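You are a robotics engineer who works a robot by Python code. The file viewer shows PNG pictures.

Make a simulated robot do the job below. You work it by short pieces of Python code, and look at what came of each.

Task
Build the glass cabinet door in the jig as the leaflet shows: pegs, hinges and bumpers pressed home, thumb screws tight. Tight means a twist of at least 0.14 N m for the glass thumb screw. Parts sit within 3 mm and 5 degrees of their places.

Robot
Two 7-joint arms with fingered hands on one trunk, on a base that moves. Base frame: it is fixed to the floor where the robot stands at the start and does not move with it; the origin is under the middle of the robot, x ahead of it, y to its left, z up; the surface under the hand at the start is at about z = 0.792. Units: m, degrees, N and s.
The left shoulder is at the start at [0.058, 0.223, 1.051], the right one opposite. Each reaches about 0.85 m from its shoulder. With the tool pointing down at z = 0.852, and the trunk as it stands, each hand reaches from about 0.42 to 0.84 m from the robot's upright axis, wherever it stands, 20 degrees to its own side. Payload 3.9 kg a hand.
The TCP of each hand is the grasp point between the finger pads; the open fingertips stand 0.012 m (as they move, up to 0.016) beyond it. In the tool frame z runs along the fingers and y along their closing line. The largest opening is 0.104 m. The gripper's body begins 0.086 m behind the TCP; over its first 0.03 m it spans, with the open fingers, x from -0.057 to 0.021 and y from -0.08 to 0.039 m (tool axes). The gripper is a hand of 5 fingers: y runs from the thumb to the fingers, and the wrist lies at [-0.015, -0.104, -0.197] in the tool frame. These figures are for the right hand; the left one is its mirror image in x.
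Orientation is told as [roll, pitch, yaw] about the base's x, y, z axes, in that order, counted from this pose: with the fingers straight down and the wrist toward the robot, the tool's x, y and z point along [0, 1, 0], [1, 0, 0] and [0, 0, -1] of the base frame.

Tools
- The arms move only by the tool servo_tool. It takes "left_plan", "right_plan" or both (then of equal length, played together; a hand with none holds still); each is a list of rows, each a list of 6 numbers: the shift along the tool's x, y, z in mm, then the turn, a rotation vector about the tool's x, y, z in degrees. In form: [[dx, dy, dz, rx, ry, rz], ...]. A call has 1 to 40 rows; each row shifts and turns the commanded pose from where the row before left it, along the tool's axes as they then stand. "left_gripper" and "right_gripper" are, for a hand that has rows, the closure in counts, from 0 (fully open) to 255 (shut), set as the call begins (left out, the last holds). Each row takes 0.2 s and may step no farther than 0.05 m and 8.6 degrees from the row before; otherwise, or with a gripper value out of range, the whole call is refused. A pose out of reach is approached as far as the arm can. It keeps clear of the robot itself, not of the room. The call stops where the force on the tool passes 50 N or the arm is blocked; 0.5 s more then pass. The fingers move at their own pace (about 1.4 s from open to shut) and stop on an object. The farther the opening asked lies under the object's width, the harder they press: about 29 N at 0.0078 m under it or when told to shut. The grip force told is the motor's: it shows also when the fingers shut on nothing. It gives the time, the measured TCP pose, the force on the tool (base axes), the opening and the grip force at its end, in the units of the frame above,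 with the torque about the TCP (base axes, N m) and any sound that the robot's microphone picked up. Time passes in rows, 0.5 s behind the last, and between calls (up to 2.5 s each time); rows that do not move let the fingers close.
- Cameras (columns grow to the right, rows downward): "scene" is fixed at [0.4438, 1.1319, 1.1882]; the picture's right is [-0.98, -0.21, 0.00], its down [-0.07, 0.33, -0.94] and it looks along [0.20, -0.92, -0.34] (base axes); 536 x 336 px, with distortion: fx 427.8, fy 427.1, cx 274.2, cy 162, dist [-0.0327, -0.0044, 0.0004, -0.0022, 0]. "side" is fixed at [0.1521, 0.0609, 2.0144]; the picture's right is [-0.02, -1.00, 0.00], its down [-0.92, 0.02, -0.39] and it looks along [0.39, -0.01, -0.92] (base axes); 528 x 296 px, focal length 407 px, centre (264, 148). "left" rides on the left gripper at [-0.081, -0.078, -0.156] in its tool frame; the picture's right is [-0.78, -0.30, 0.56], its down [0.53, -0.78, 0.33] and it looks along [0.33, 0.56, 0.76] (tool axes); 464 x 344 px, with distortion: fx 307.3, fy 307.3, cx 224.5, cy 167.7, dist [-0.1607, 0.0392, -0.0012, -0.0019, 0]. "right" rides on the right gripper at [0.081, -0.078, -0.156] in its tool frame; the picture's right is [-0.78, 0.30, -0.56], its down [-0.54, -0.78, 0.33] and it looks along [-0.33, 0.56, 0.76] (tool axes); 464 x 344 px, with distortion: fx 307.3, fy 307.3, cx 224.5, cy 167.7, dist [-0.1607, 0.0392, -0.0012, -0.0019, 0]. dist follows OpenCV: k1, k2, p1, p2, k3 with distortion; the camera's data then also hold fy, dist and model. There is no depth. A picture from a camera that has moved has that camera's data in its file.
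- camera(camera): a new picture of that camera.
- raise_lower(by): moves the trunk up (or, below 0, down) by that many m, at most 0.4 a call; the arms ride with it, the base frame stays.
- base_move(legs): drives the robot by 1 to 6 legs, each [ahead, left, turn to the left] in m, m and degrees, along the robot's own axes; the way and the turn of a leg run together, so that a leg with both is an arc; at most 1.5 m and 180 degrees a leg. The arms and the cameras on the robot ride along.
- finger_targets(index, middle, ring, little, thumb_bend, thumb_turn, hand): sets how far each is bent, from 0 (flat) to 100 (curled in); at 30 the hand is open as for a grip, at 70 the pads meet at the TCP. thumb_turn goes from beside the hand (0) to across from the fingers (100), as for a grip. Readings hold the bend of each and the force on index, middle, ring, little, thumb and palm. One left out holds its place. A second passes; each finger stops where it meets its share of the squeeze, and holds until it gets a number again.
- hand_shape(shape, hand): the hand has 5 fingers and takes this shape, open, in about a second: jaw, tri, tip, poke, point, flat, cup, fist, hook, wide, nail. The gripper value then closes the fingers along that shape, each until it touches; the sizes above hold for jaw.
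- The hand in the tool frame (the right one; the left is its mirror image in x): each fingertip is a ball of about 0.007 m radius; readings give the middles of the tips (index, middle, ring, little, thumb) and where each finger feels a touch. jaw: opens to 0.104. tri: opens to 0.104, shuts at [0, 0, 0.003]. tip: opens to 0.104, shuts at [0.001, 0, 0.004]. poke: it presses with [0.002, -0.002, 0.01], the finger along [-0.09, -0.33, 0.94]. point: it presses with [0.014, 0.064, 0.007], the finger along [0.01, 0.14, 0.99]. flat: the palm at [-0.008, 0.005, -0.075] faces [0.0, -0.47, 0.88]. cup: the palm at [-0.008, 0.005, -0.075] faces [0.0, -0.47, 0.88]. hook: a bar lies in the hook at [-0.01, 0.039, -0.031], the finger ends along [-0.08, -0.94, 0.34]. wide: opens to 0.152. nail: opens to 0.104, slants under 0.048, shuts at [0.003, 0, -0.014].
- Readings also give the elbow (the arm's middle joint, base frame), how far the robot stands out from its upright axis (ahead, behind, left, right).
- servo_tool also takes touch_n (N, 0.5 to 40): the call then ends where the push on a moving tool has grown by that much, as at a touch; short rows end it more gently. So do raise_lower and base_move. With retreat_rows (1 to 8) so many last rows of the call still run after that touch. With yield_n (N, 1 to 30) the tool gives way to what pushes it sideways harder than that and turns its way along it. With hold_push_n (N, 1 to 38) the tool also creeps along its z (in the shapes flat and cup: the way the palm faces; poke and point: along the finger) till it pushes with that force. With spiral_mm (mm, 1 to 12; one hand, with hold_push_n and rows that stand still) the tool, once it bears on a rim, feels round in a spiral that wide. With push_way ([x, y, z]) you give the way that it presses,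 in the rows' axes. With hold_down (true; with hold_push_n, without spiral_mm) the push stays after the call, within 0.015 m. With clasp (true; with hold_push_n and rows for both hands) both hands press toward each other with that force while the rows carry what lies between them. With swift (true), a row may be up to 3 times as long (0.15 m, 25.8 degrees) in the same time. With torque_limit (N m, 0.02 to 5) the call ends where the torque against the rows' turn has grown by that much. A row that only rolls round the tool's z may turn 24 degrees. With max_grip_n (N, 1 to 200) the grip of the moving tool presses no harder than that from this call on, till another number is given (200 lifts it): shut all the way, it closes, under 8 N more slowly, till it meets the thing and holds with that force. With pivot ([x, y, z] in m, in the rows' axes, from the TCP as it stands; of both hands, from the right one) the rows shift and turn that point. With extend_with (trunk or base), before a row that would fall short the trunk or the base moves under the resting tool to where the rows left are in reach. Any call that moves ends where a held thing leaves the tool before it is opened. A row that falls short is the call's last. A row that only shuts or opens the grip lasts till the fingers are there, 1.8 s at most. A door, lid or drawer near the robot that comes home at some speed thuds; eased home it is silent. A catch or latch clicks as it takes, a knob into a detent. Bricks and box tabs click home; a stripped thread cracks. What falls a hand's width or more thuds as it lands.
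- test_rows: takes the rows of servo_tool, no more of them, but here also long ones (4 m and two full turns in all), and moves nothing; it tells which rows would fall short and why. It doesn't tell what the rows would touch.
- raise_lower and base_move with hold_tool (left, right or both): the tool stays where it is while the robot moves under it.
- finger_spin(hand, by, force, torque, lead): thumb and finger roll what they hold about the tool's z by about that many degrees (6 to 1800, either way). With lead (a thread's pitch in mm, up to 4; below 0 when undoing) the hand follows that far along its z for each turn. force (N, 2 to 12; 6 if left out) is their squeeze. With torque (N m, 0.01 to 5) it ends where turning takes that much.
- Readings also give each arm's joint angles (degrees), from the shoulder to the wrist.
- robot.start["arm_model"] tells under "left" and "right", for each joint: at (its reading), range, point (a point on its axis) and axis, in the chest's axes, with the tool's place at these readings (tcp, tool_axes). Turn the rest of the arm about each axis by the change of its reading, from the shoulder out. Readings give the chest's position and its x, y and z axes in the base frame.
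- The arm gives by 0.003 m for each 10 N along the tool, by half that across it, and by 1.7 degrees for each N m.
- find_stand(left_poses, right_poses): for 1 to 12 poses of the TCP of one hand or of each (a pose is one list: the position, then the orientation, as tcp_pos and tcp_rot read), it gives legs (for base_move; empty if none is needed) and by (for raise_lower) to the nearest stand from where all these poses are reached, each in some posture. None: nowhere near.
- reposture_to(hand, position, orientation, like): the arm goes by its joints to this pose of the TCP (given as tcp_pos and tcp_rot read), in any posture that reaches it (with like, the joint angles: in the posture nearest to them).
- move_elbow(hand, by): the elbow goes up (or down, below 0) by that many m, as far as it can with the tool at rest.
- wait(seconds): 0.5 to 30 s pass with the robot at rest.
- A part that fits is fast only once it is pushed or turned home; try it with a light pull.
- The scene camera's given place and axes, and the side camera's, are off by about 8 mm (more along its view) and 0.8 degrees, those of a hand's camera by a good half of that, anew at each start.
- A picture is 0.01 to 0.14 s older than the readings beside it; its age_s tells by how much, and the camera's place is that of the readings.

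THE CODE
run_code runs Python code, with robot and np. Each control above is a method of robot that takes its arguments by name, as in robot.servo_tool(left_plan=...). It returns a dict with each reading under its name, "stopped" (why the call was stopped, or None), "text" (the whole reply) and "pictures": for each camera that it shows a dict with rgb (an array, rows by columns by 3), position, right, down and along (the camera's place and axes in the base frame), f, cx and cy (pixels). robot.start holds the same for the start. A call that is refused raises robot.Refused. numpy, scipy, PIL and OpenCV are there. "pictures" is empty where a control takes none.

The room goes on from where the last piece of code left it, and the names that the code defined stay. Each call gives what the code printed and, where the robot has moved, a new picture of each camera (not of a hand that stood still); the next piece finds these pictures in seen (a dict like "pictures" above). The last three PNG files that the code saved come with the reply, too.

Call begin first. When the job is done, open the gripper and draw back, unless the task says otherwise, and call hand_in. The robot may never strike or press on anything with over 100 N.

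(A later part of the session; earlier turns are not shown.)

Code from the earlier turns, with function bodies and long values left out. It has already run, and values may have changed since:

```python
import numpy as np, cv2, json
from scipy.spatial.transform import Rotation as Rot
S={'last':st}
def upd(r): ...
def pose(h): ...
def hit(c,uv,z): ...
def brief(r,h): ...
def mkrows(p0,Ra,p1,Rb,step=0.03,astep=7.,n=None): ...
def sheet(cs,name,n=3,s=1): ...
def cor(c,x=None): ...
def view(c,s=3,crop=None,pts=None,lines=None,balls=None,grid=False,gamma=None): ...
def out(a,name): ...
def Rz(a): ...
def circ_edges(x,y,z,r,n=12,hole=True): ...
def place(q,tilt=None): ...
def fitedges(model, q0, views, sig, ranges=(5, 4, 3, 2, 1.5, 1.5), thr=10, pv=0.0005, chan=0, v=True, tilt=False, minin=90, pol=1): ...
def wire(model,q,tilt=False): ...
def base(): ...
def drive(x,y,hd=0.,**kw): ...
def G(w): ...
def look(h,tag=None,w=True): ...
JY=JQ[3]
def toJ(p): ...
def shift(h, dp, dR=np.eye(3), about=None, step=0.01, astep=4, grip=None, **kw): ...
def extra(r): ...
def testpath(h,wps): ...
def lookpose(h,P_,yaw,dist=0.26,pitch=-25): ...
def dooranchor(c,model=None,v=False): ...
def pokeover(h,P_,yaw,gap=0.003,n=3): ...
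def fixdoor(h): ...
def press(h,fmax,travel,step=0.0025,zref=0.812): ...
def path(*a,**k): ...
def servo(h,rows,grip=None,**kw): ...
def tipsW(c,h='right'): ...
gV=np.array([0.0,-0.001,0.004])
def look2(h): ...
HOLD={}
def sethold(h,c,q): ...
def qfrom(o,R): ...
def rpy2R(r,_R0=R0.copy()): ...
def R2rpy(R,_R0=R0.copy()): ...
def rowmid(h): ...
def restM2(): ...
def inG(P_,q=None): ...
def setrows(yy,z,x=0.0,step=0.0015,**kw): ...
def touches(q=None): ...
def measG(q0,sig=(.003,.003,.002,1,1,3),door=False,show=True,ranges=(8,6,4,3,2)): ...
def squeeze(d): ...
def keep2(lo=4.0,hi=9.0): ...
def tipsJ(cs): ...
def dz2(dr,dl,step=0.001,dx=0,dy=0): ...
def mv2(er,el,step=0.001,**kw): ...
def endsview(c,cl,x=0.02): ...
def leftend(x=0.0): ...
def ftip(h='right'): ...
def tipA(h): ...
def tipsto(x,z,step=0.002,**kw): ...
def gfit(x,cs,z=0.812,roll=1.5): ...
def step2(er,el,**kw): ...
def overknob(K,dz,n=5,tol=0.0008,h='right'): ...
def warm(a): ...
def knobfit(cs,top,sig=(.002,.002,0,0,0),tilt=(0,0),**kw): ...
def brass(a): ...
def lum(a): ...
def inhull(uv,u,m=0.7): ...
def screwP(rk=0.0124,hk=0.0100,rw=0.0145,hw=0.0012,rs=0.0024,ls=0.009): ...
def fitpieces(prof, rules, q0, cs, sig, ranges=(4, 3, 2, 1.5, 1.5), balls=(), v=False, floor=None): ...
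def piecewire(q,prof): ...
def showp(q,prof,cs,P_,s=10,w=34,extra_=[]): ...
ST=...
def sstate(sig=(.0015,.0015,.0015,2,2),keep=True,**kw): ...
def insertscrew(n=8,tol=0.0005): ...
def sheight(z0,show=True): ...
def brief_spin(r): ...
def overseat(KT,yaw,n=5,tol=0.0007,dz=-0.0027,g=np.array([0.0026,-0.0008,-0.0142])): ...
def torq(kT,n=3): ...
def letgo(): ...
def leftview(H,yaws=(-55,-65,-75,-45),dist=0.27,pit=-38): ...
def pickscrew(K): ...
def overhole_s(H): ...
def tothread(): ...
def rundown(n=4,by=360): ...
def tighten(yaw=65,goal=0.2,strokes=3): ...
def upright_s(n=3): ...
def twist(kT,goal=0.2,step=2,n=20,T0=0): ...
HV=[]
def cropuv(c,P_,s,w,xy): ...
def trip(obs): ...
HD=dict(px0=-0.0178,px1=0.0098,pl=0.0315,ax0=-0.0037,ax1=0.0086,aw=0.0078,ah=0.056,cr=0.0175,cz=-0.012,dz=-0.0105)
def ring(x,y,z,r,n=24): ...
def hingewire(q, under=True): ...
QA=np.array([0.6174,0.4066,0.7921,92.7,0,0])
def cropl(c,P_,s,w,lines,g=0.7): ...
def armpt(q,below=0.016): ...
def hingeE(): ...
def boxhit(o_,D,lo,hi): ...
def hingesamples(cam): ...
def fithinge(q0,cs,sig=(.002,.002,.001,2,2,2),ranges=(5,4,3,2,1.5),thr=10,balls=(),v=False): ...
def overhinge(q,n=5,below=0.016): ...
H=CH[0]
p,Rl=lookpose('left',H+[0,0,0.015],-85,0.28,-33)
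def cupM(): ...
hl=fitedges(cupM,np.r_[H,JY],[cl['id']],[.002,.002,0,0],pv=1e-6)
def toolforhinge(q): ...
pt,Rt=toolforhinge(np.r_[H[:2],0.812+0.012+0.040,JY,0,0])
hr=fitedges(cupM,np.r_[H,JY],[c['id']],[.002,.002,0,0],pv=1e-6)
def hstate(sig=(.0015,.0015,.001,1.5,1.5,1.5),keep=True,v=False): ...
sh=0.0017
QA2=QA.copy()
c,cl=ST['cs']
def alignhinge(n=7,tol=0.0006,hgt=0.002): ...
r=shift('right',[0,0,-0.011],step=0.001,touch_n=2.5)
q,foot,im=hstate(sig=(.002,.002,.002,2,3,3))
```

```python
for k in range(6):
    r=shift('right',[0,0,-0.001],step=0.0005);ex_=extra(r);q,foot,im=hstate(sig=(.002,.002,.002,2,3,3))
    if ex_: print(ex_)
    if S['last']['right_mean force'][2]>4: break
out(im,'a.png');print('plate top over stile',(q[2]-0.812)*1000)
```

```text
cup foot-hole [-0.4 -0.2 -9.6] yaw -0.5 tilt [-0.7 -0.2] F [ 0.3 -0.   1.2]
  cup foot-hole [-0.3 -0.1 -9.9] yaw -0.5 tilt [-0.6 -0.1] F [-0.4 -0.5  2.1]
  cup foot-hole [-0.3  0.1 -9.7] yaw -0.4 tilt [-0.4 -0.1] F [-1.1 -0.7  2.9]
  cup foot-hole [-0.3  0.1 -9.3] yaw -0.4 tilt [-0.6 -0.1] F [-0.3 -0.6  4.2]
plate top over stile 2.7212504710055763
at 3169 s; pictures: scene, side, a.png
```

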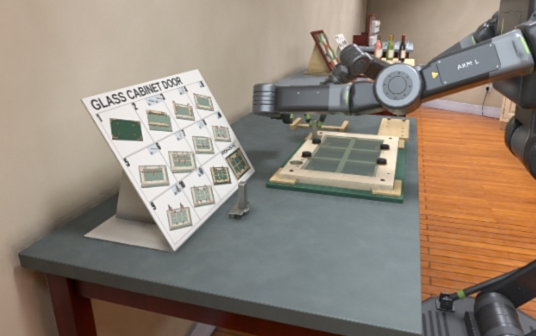

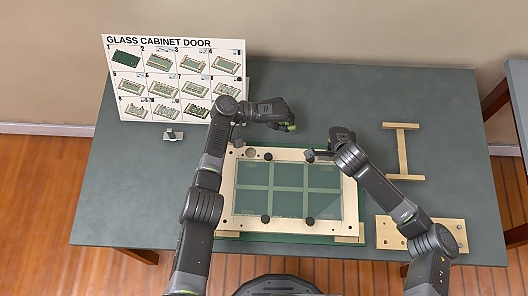

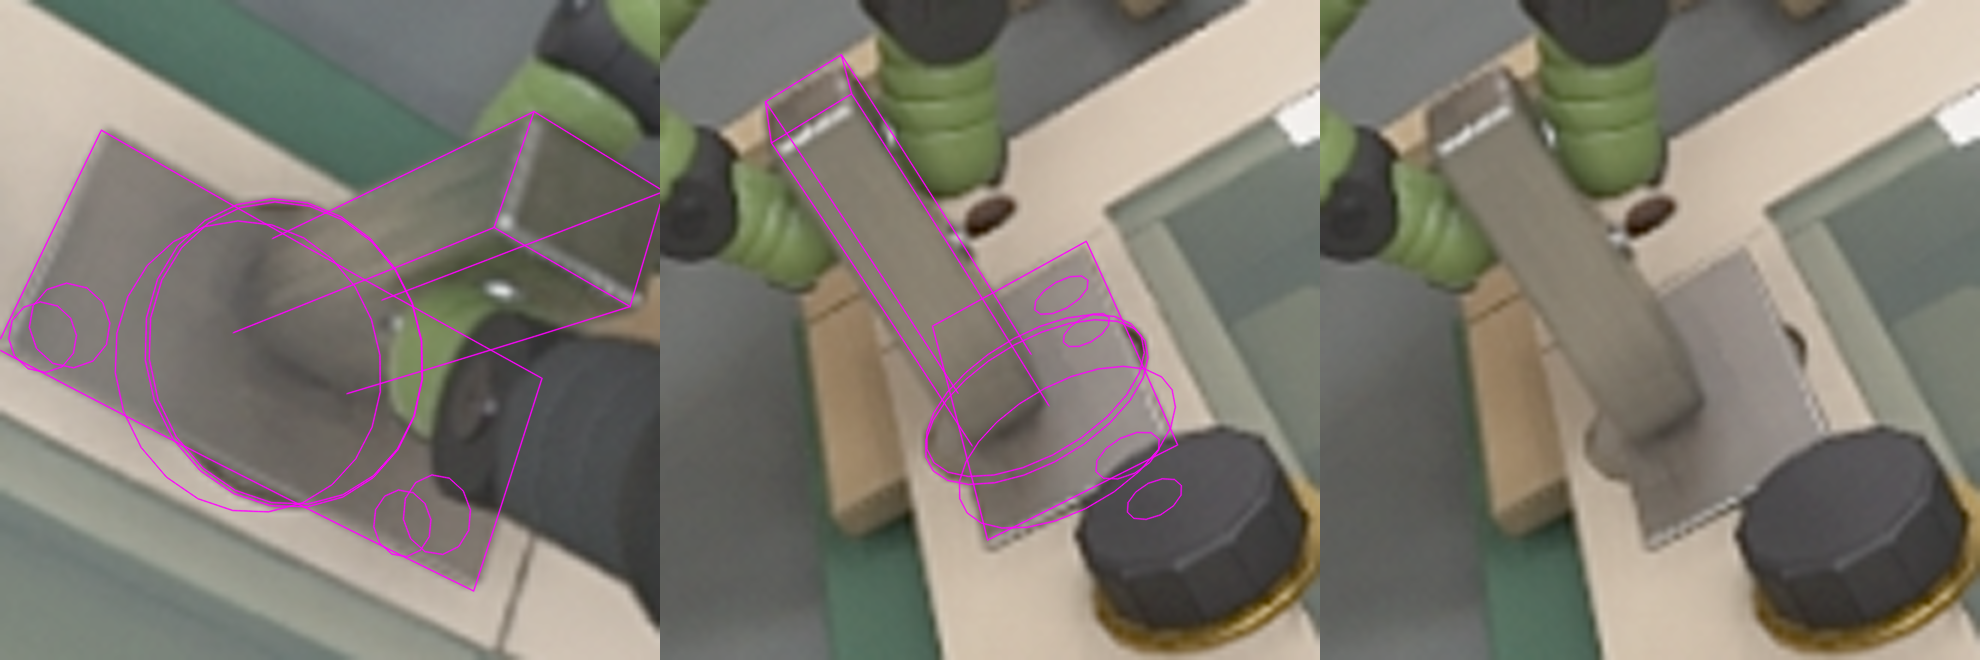

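```python
def letgo_h():
    servo('right',[[0]*6]*2,G(0.036));upd(robot.wait(seconds=0.6));shift('right',[0,0,0.02],step=0.004);shift('right',[0,0,0.035],step=0.01)
def hfree(H,z=0.8135):
    c,cl=look2('right');cl['position']=cl['position']+ST['dl']
    q=fithinge(np.r_[ST['hp'][:2],z,JY,0,0],[c,cl],(.0005,.0005,.002,1,.5,.5),balls=[(t_,0.011) for t_ in tipsW(c)],ranges=(4,3,2,1.5));ST['q']=q
    print('  plate top over stile %.1f'%((q[2]-0.812)*1000),'xy',((q[:2]-ST['hp'][:2])*1000).round(1),'yaw %.1f'%(q[3]-JY),q[4:6].round(1))
    return q,np.hstack([cropl(c,q[:3]+[0,0,0.02],6,55,hingewire(q,False)),cropl(cl,q[:3]+[0,0,0.02],6,55,hingewire(q,False)),cropl(cl,q[:3],11,30,[])])
letgo_h();q,im0=hfree(H)
upd(robot.hand_shape(shape='poke',hand='right'))
def presshinge(q,fmax=33,yaw=20):
    top=armpt(q,0);pokeover('right',top,yaw,gap=0.003);press('right',fmax,0.025,zref=top[2])
    shift('right',[0,0,0.016],step=0.003);shift('right',[0,0,0.02],step=0.01)
presshinge(q)
q,im=hfree(H);out(np.vstack([im0,im]),'a.png')
```

```text
plate top over stile 2.3 xy [-0.3 -0.7] yaw 0.5 [0.3 0.4]
  finger off [ 0.1  0.4 -0.8]
  HEARD snap
  press 0.7mm/0N -1.2mm/2N -1.9mm/4N{'heard': 'snap'} -2.0mm/6N -1.8mm/8N -2.5mm/12N -2.6mm/16N -3.2mm/19N -3.4mm/22N -2.7mm/26N at [ 120.9 -122. ] [5.6, 0.32, 26.09]
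  plate top over stile 2.0 xy [-0.4 -0.6] yaw 0.3 [ 0.  -0.2]
at 3199 s; pictures: scene, right, side, a.png
```

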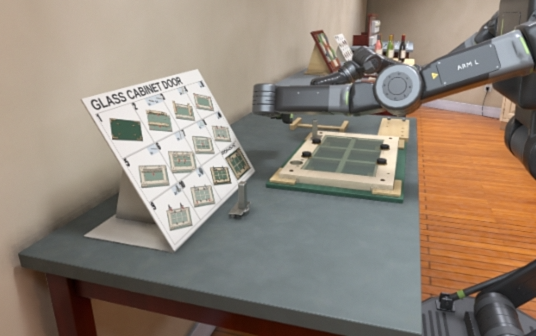

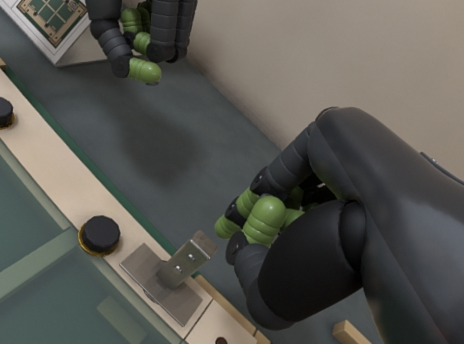

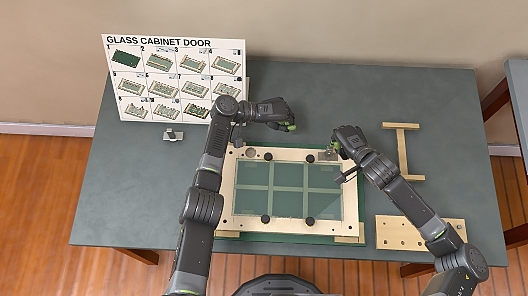

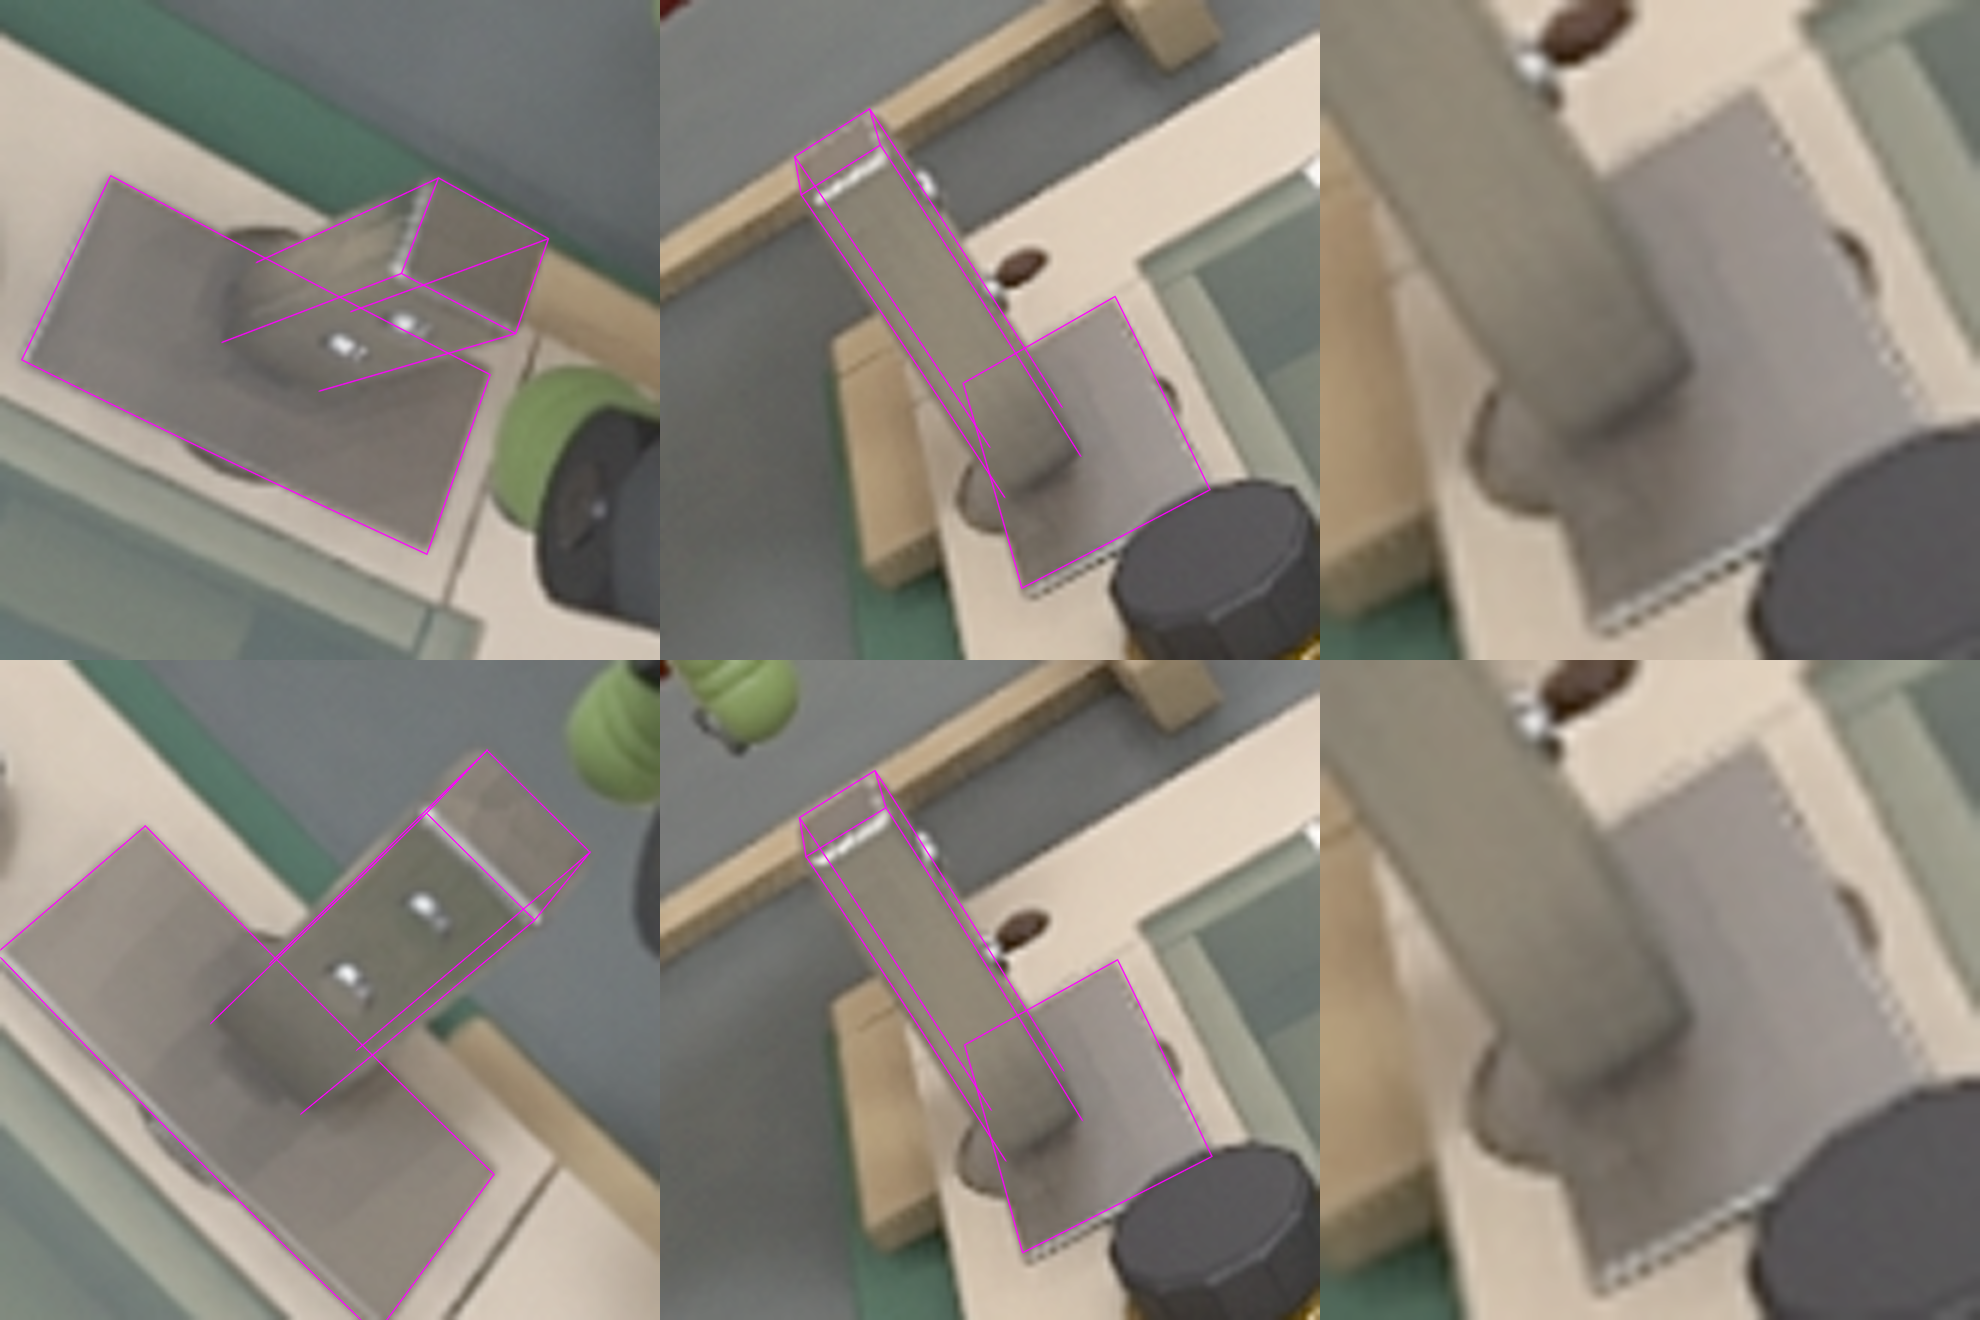

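```python
path('left',[(pose('left')[0]+[0,0,0.05],pose('left')[1]),(np.array([0.60,0.10,0.95]),rpy2R([0,-15,-55])),(np.array([0.56,0.24,0.95]),rpy2R([0,-5,-20]))])
path('right',[(np.array([0.58,-0.18,0.94]),rpy2R([0,0,40])),(np.array([0.54,-0.16,0.94]),rpy2R([0,0,85]))])
upd(robot.hand_shape(shape='tip',hand='right'));servo('right',[[0]*6]*2,G(0.036),max_grip_n=10)
best=None
c=HV[2];print(hit(cor(c),(374,23),0.848))
X=hit(cor(c),(374,23),0.848)
QB=fithinge(np.r_[X[0]+0.004,X[1],0.7921,180,0,0],[HV[2]],(.005,.005,0,6,0,0),ranges=(10,8,6,4,3,2,1.5),v=True)
sheet([cropl(c_,QB[:3]+[0,0,0.02],6,50,hingewire(QB,False)) for c_ in HV],'a.png',3)
```

```text
left pos [0.5578, 0.2393, 0.9515] rot [-0.1, -5.3, -20.3] F [0.6, 0.0, -0.2] T [-0.01, 0.0, 0.01] w 0.096 gf 0.0 ff [0.0, 0.1, 0.0, 0.1, 0.1, 0.1] stopped None {}
right pos [0.5382, -0.1608, 0.9409] rot [0.0, 0.2, 84.8] F [-0.5, -0.2, 0.1] T [0.0, 0.02, 0.01] w 0.0001 gf 0.2 ff [0.1, 0.1, 0.0, 0.0, 0.1, 0.0] stopped None {}
[0.6979 0.3516 0.848 ]
hinge [  0.7107   0.3523   0.7921 177.4867   0.       0.    ] [137] med 0.33
at 3212 s; pictures: scene, right, left, side, a.png
```

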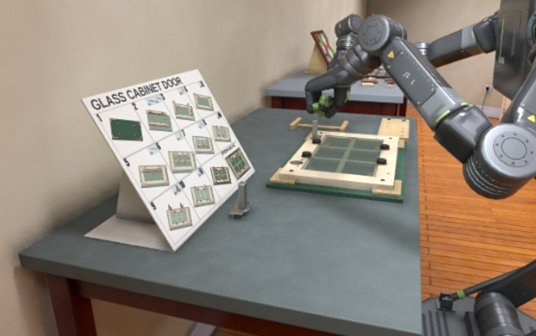

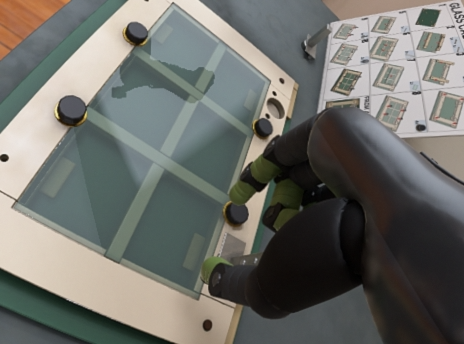

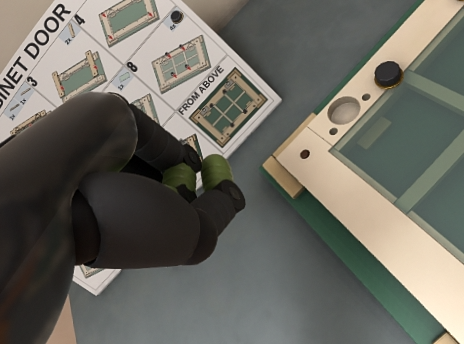

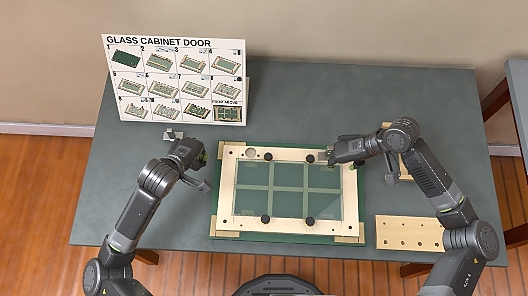

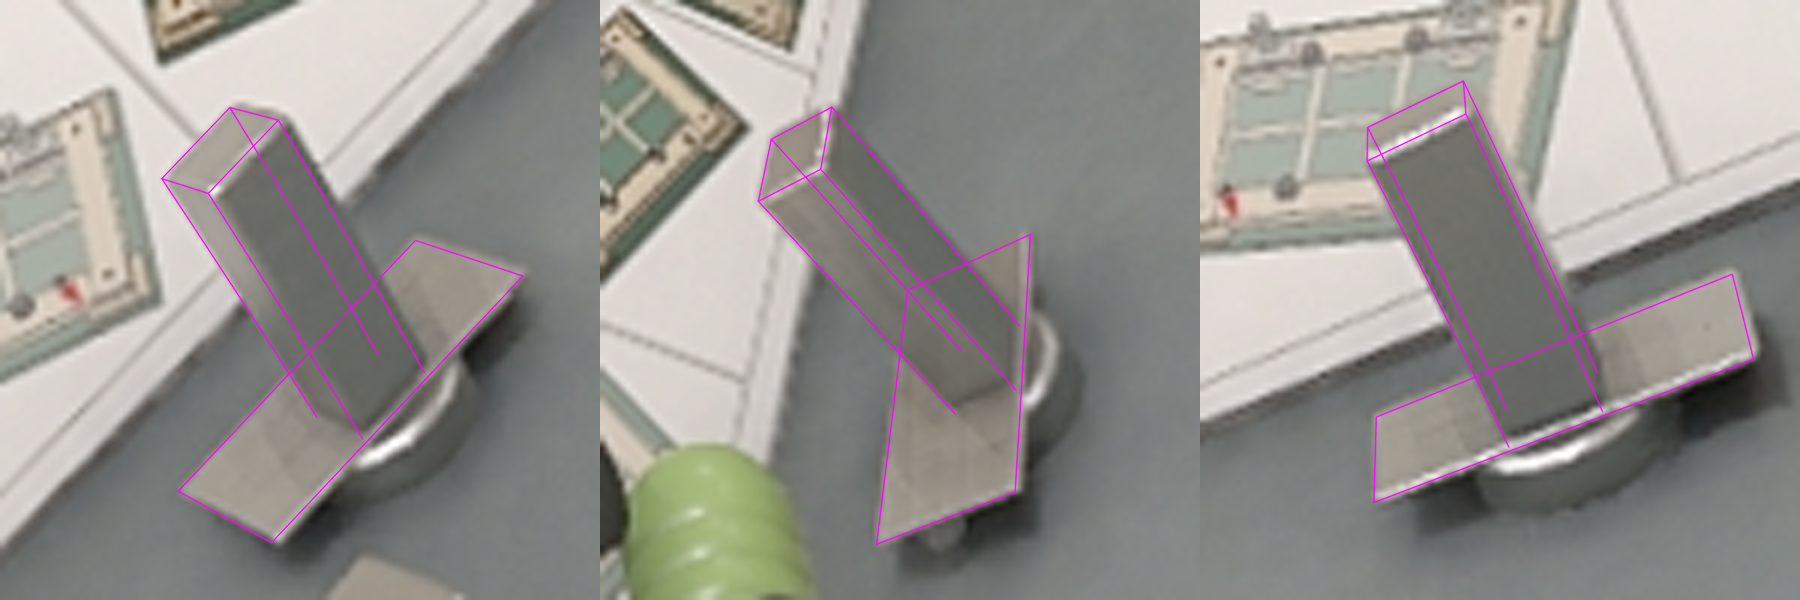

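```python
drive(0.13,0.45)
R=rpy2R([0,0,QB[3]-90]);p=armpt(QB)-R@gV;R2=rpy2R([0,0,2]);p2=np.array([0.635,0.36,p[2]])
tx=testpath('right',[(p+[0,0,0.07],R),(p,R),(p+[0,0,0.02],R),(p2+[0,0,0.02],R2),(p2,R2)]);print(tx[:300])
assert 'fall short' not in tx
path('right',[(p+[0,0,0.07],R),(p+[0,0,0.035],R)])
c,q=overhinge(QB)
r=servo('right',[[0]*6],255,max_grip_n=10);r=upd(robot.wait(seconds=0.8));brief(r,'right');print(r['right_touch'])
c=look('right');q=fithinge(q,[c],(.001,.001,.0003,2,1,1),balls=[(t_,0.011) for t_ in tipsW(c)],v=True);sethold('right',c,q)
out(cropl(c,q[:3]+[0,0,0.025],6,55,hingewire(q,False)),'a.png')
```

```text
base [ 0.1307  0.4279 -1.4   ] None {}
every row is in reach
right fingertips at the last pose, as now bent (base frame): [[0.66, 0.362, 0.833], [0.631, 0.353, 0.884], [0.628, 0.336, 0.892], [0.628, 0.325, 0.899], [0.609, 0.361, 0.834]]
right pos [0.7048, 0.3542, 0.8719] rot [-0.1, 0.1, 87.4] F [0.9, -0.4, 0.1] T [0.0, -0.02, 0.02] w 0.0372 gf 0.0 ff [0.1, 0.1, 0.0, 0.0, 0.0, 0.0] stopped None {}
  off [-2.8 -2.1 35.3] yaw 1.3
  off [1.2 0.3 1.7] yaw -0.2
  off [ 0.2 -0.4  1. ] yaw -0.2
right pos [0.7077, 0.3537, 0.8372] rot [0.0, 0.1, 88.7] F [-0.4, 0.2, 0.5] T [0.0, -0.02, -0.01] w 0.0147 gf 9.5 ff [8.6, 0.1, 0.1, 0.0, 8.4, 0.0] stopped None {}
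[[0.0008, 0.0089, 0.0036], None, None, None, [0.0006, -0.0097, 0.0021]]
hinge [  0.7112   0.3519   0.7922 179.4826   0.2489   0.7852] [86] med 0.28
at 3226 s; pictures: scene, right, left, side, a.png
```

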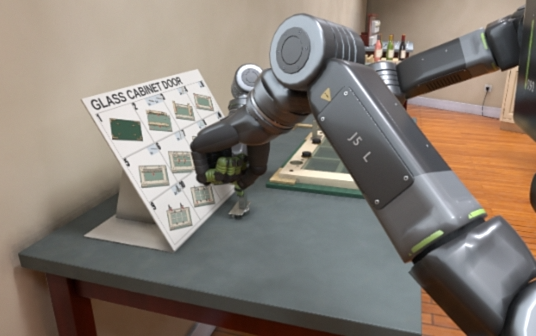

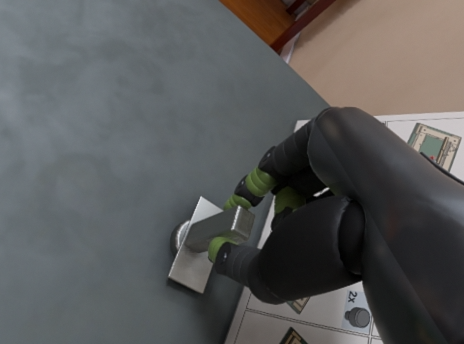

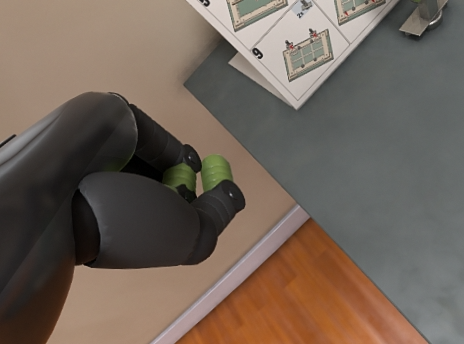

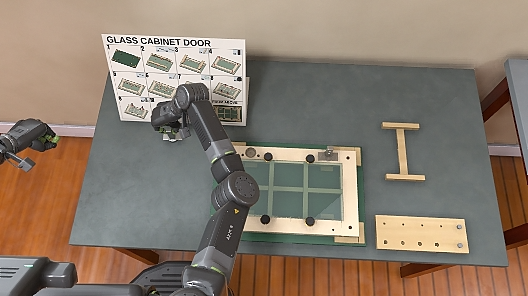

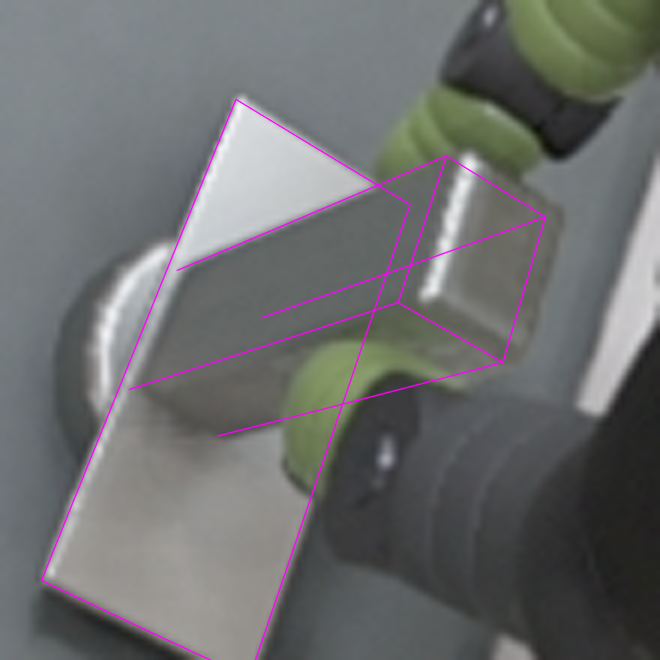

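```python
brief(S['last']) if False else None
print(pose('right')[0],R2rpy(pose('right')[1]),pose('left')[0],base())
c=look('right');cs=look('scene');cd=look('side')
from PIL import Image
Image.fromarray(np.asarray(c['rgb'])).resize((928,688),Image.LANCZOS).save('a.png')
Image.fromarray(np.asarray(cs['rgb'])).resize((1072,672),Image.LANCZOS).save('b.png')
Image.fromarray(np.asarray(cd['rgb'])).resize((1056,592),Image.LANCZOS).save('c.png')
```

```text
[0.7077 0.3537 0.8372] [ 0.   0.1 88.7] [0.6227 0.6563 0.9517] [ 0.1307  0.428  -1.4   ]
at 3228 s; pictures: scene, side, a.png, b.png, c.png
```

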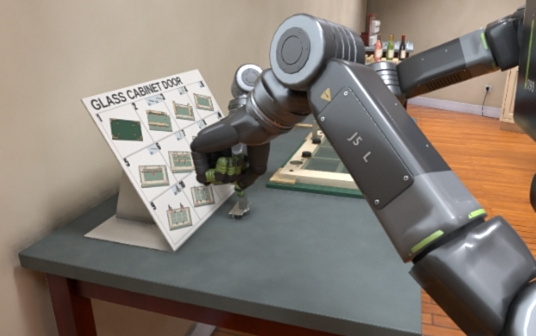

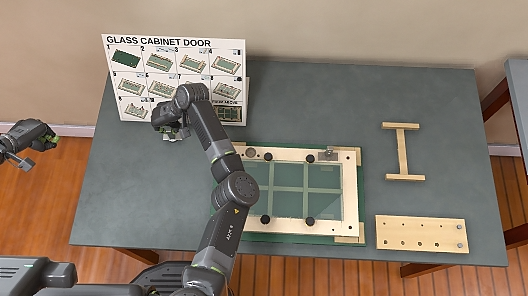

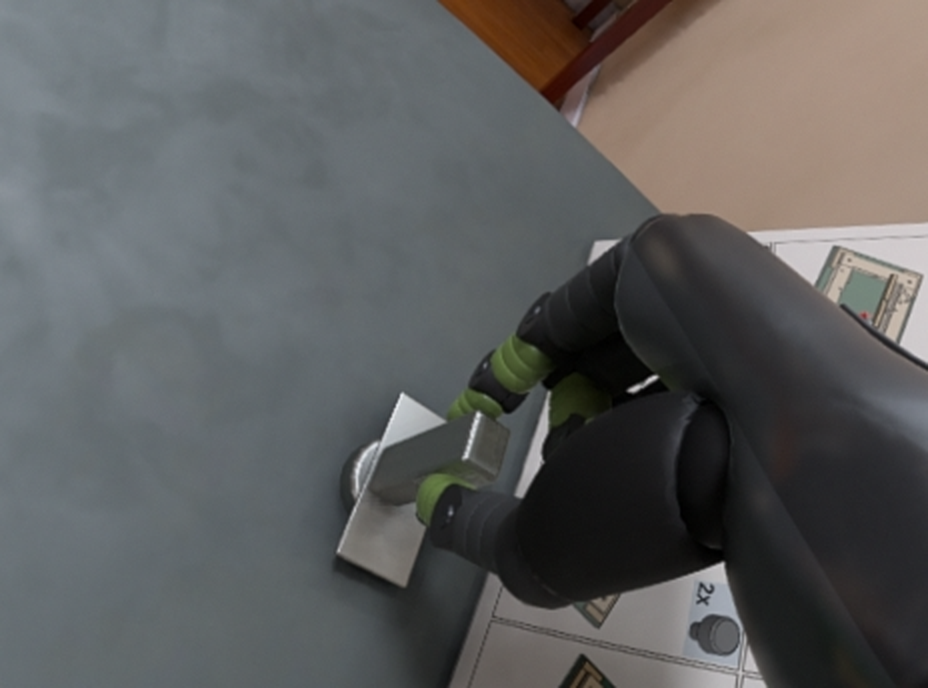

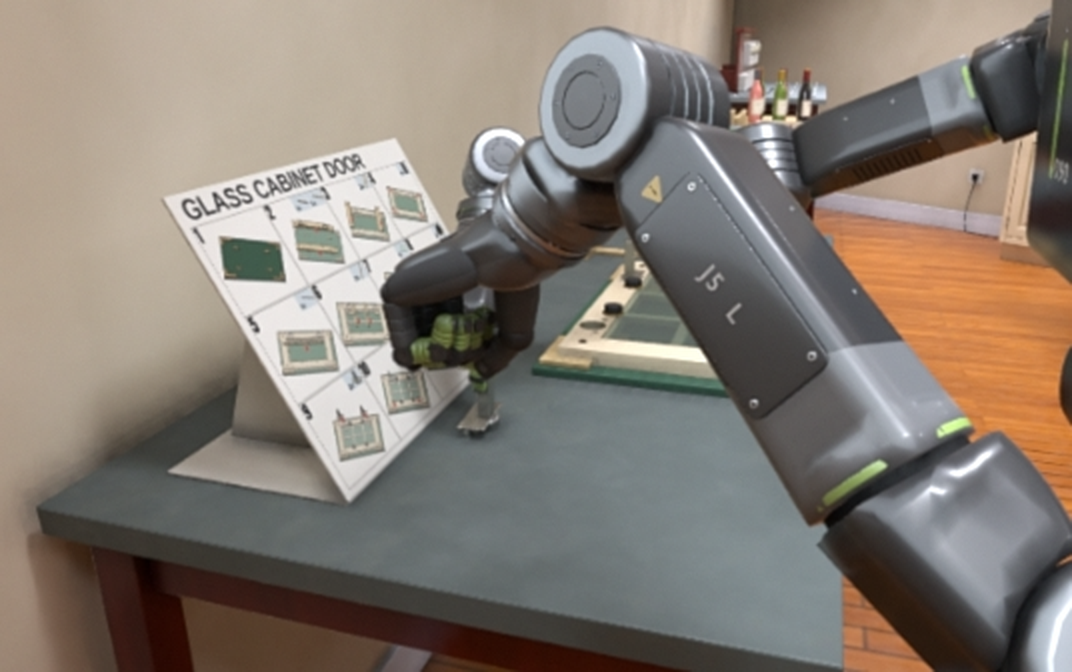

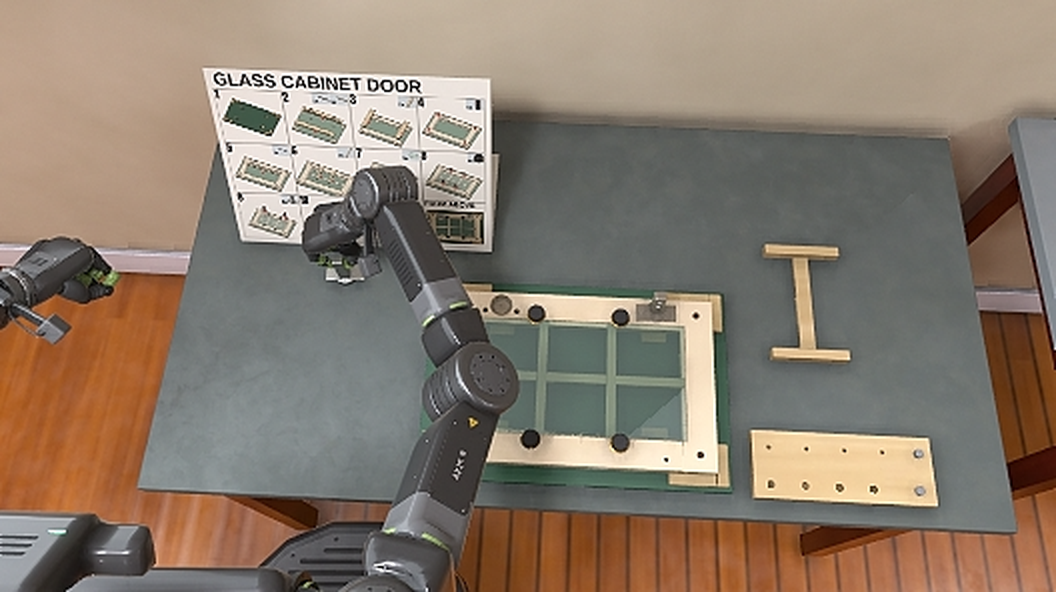

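```python
p,R=pose('right')
r=shift('right',[0,0,0.02],step=0.004);brief(r,'right')
p1,R1=pose('right')
wps=[(np.array([0.675,0.357,p1[2]]),R1),(np.array([0.635,0.36,p1[2]]),R2)]
print(testpath('right',wps))
r=path('right',wps,step=0.012,astep=4)
c=look('right');q0=qfrom(c['tp']+c['tR']@HOLD['right'][0],c['tR']@HOLD['right'][1])
q=fithinge(q0,[c],(.001,.001,.001,1.5,1.5,1.5),balls=[(t_,0.011) for t_ in tipsW(c)],v=True);print(q0.round(4))
out(np.hstack([view(c,2),cropl(c,q[:3]+[0,0,0.02],4,86,hingewire(q))]),'a.png')
```

```text
right pos [0.7089, 0.3523, 0.8569] rot [-0.1, 0.1, 88.7] F [0.8, -0.2, -0.4] T [-0.01, 0.02, 0.01] w 0.0147 gf 9.9 ff [8.2, 0.0, 0.0, 0.0, 8.3, 0.1] stopped None {}
every row is in reach
right fingertips at the last pose, as now bent (base frame): [[0.648, 0.362, 0.852], [0.632, 0.353, 0.914], [0.631, 0.336, 0.922], [0.63, 0.323, 0.926], [0.62, 0.36, 0.853]]
right pos [0.6344, 0.3603, 0.8548] rot [0.1, 0.1, 2.3] F [0.0, -0.6, -0.7] T [-0.03, 0.0, -0.04] w 0.0151 gf 9.5 ff [8.4, 0.0, 0.0, 0.1, 8.2, 0.0] stopped None {}
hinge [ 0.6336  0.3574  0.8123 95.1672  1.2449 -0.7903] [97] med 0.17
[ 0.6342  0.3571  0.8107 93.124   0.1984  0.7512]
at 3235 s; pictures: scene, right, side, a.png
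```

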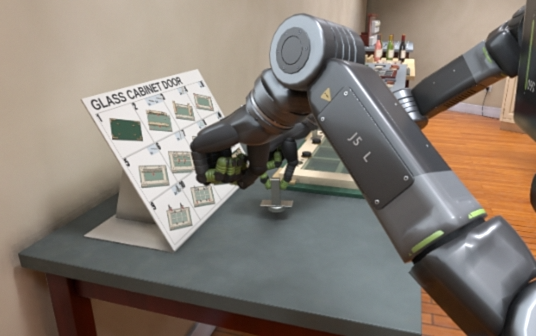

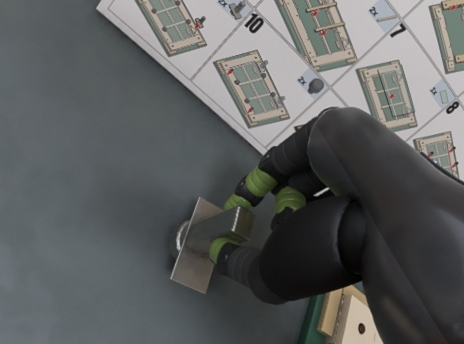

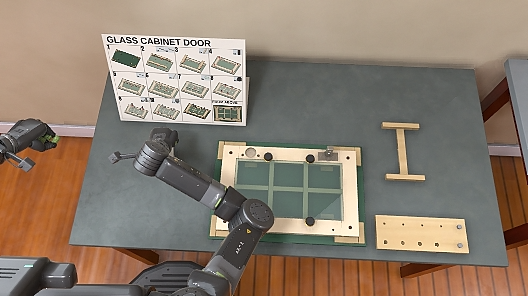

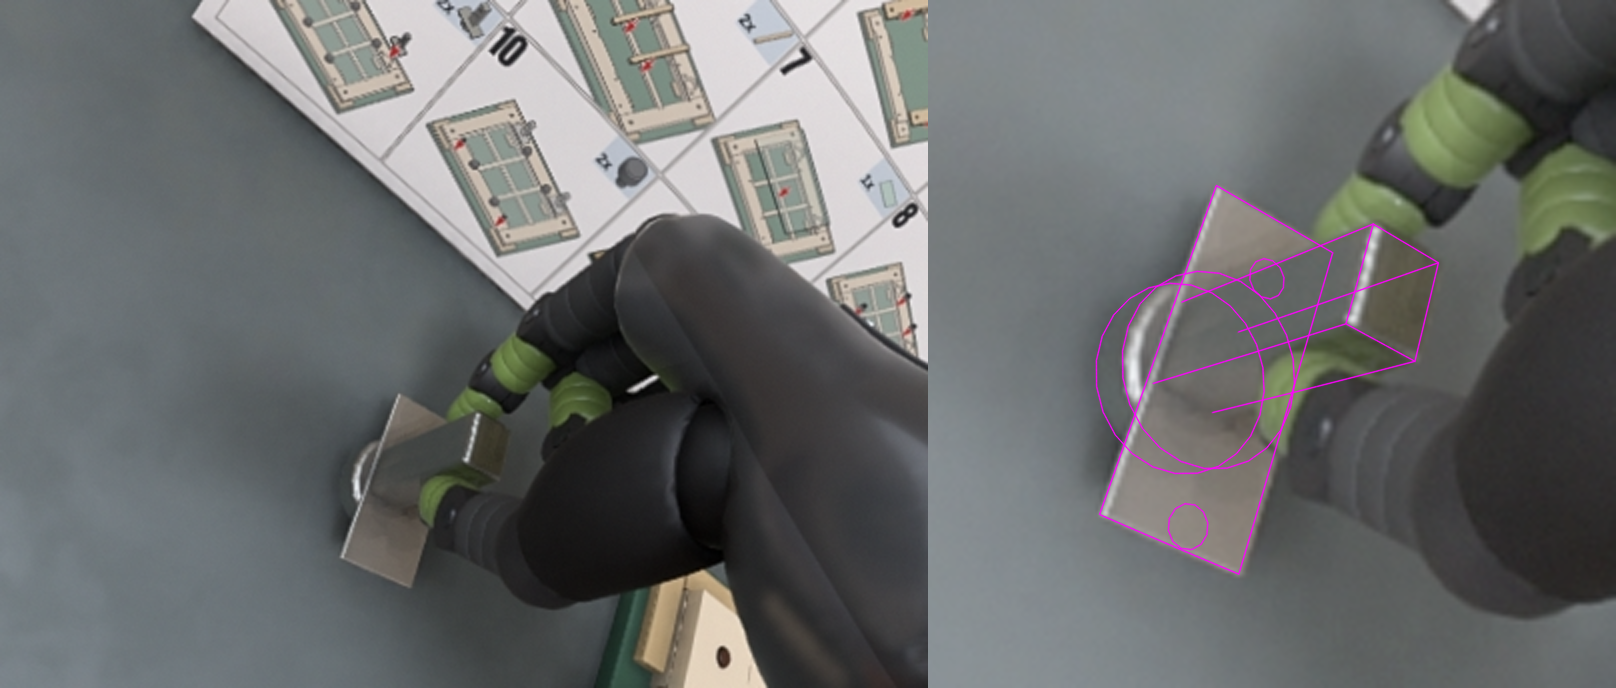

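```python
r=shift('right',[0,0,-0.012],step=0.003)
r=shift('right',[0,0,-0.011],step=0.001,touch_n=2);brief(r,'right')
r=upd(robot.wait(seconds=0.6));print(r['right_mean force'])
c=look('right');q0=qfrom(c['tp']+c['tR']@HOLD['right'][0],c['tR']@HOLD['right'][1]);q0[3]=95
q=fithinge(q0,[c],(.001,.001,.001,1.5,1.5,1.5),balls=[(t_,0.011) for t_ in tipsW(c)],v=True)
out(np.hstack([view(c,2),cropl(c,q[:3]+[0,0,0.02],4,86,hingewire(q))]),'a.png')
```

```text
right pos [0.6349, 0.3619, 0.8364] rot [0.0, 0.1, 2.4] F [-1.1, 0.3, -0.1] T [0.01, -0.01, 0.05] w 0.0151 gf 10.0 ff [8.7, 0.0, 0.0, 0.1, 8.7, 0.0] stopped stopped in row 12 (right hand): the force on the tool changed by as much as was asked; the commanded pose now lies on the row's line, as far along as the tool got {}
[0.16, 0.22, 0.68]
hinge [ 0.634   0.3587  0.7931 93.3749  0.0613  0.289 ] [92] med 0.22
at 3241 s; pictures: scene, right, side, a.png
```

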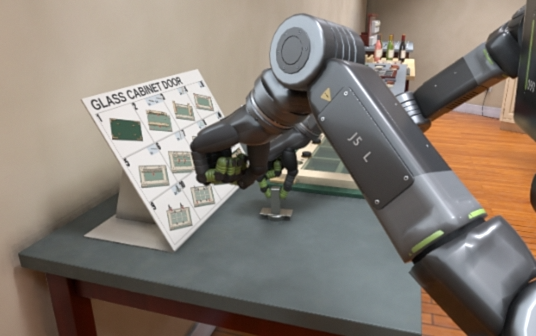

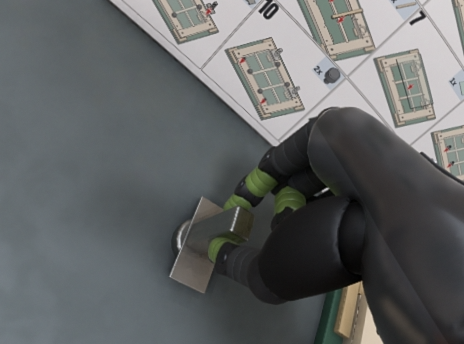

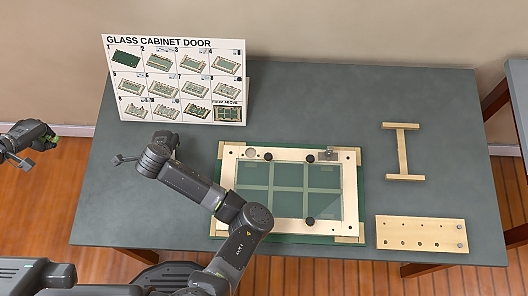

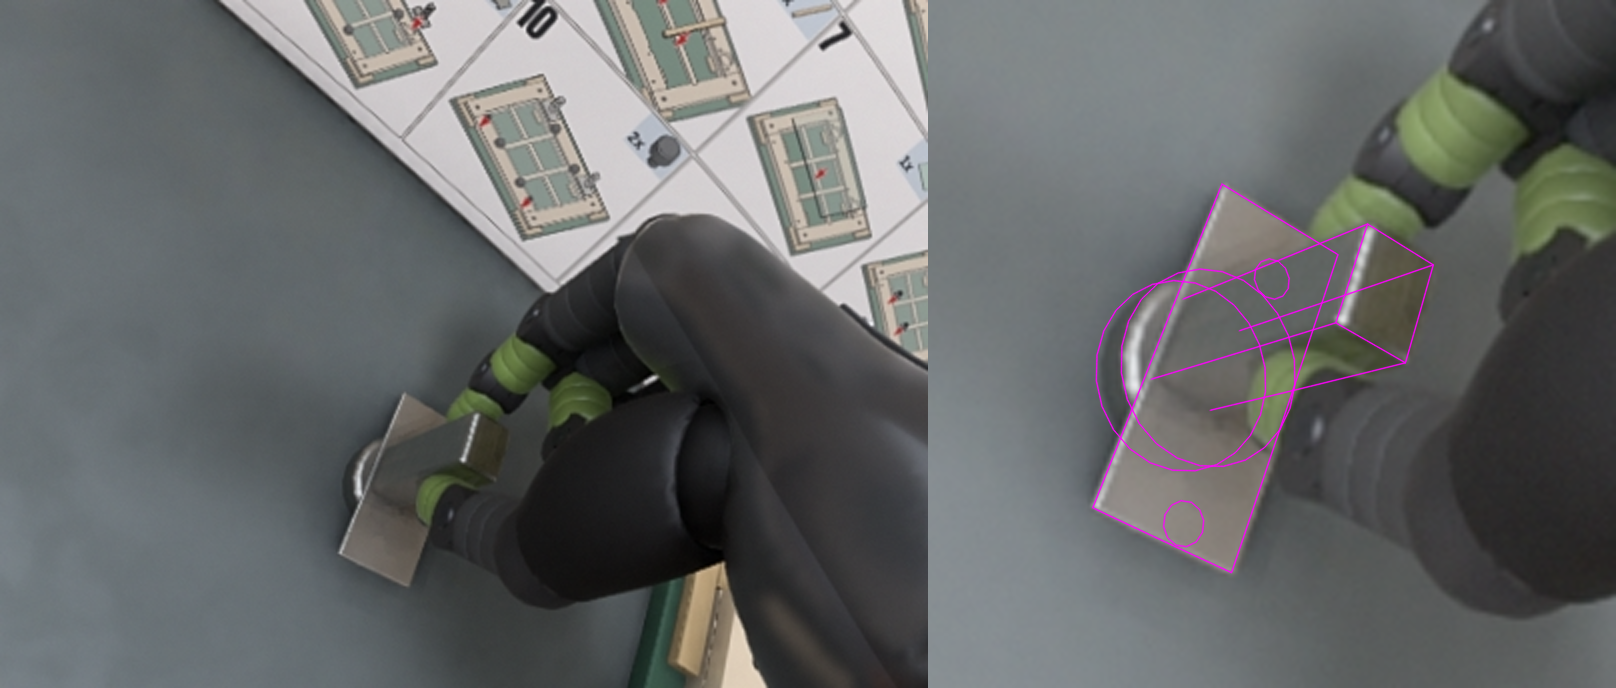

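```python
letgo_h()
c=look('right');q[4:6]=0;q=fithinge(q,[c],(.002,.002,0,2,0,0),balls=[(t_,0.011) for t_ in tipsW(c)],v=True)
qB=q.copy();print(HD)
Rg=rpy2R([0,0,q[3]]);pg=armpt(q)-Rg@gV
p,R=pose('right');print(p,pg)
wps=[(np.r_[pg[:2],p[2]],Rg),(pg+[0,0,0.012],Rg),(pg,Rg),(pg+[0,0,0.08],Rg),(np.array([0.62,0.30,pg[2]+0.08]),rpy2R([0,0,45])),(np.array([0.62,0.27,pg[2]+0.08]),rpy2R([0,0,-5]))]
print(testpath('right',wps))
out(np.hstack([view(c,2),cropl(c,q[:3]+[0,0,0.02],4,86,hingewire(q))]),'a.png')
```

```text
hinge [ 0.6342  0.3574  0.7931 93.1592  0.      0.    ] [127] med 0.36
{'px0': -0.0161, 'px1': 0.0115, 'pl': 0.0315, 'ax0': -0.002, 'ax1': 0.0103, 'aw': 0.0078, 'ah': 0.056, 'cr': 0.0175, 'cz': -0.012, 'dz': -0.0105}
[0.6332 0.3602 0.8904] [0.6339 0.3626 0.8371]
every row is in reach
right fingertips at the last pose, as now bent (base frame): [[0.645, 0.268, 0.913], [0.615, 0.263, 0.964], [0.611, 0.246, 0.973], [0.609, 0.234, 0.979], [0.594, 0.273, 0.914]]
at 3246 s; pictures: scene, right, side, a.png
```

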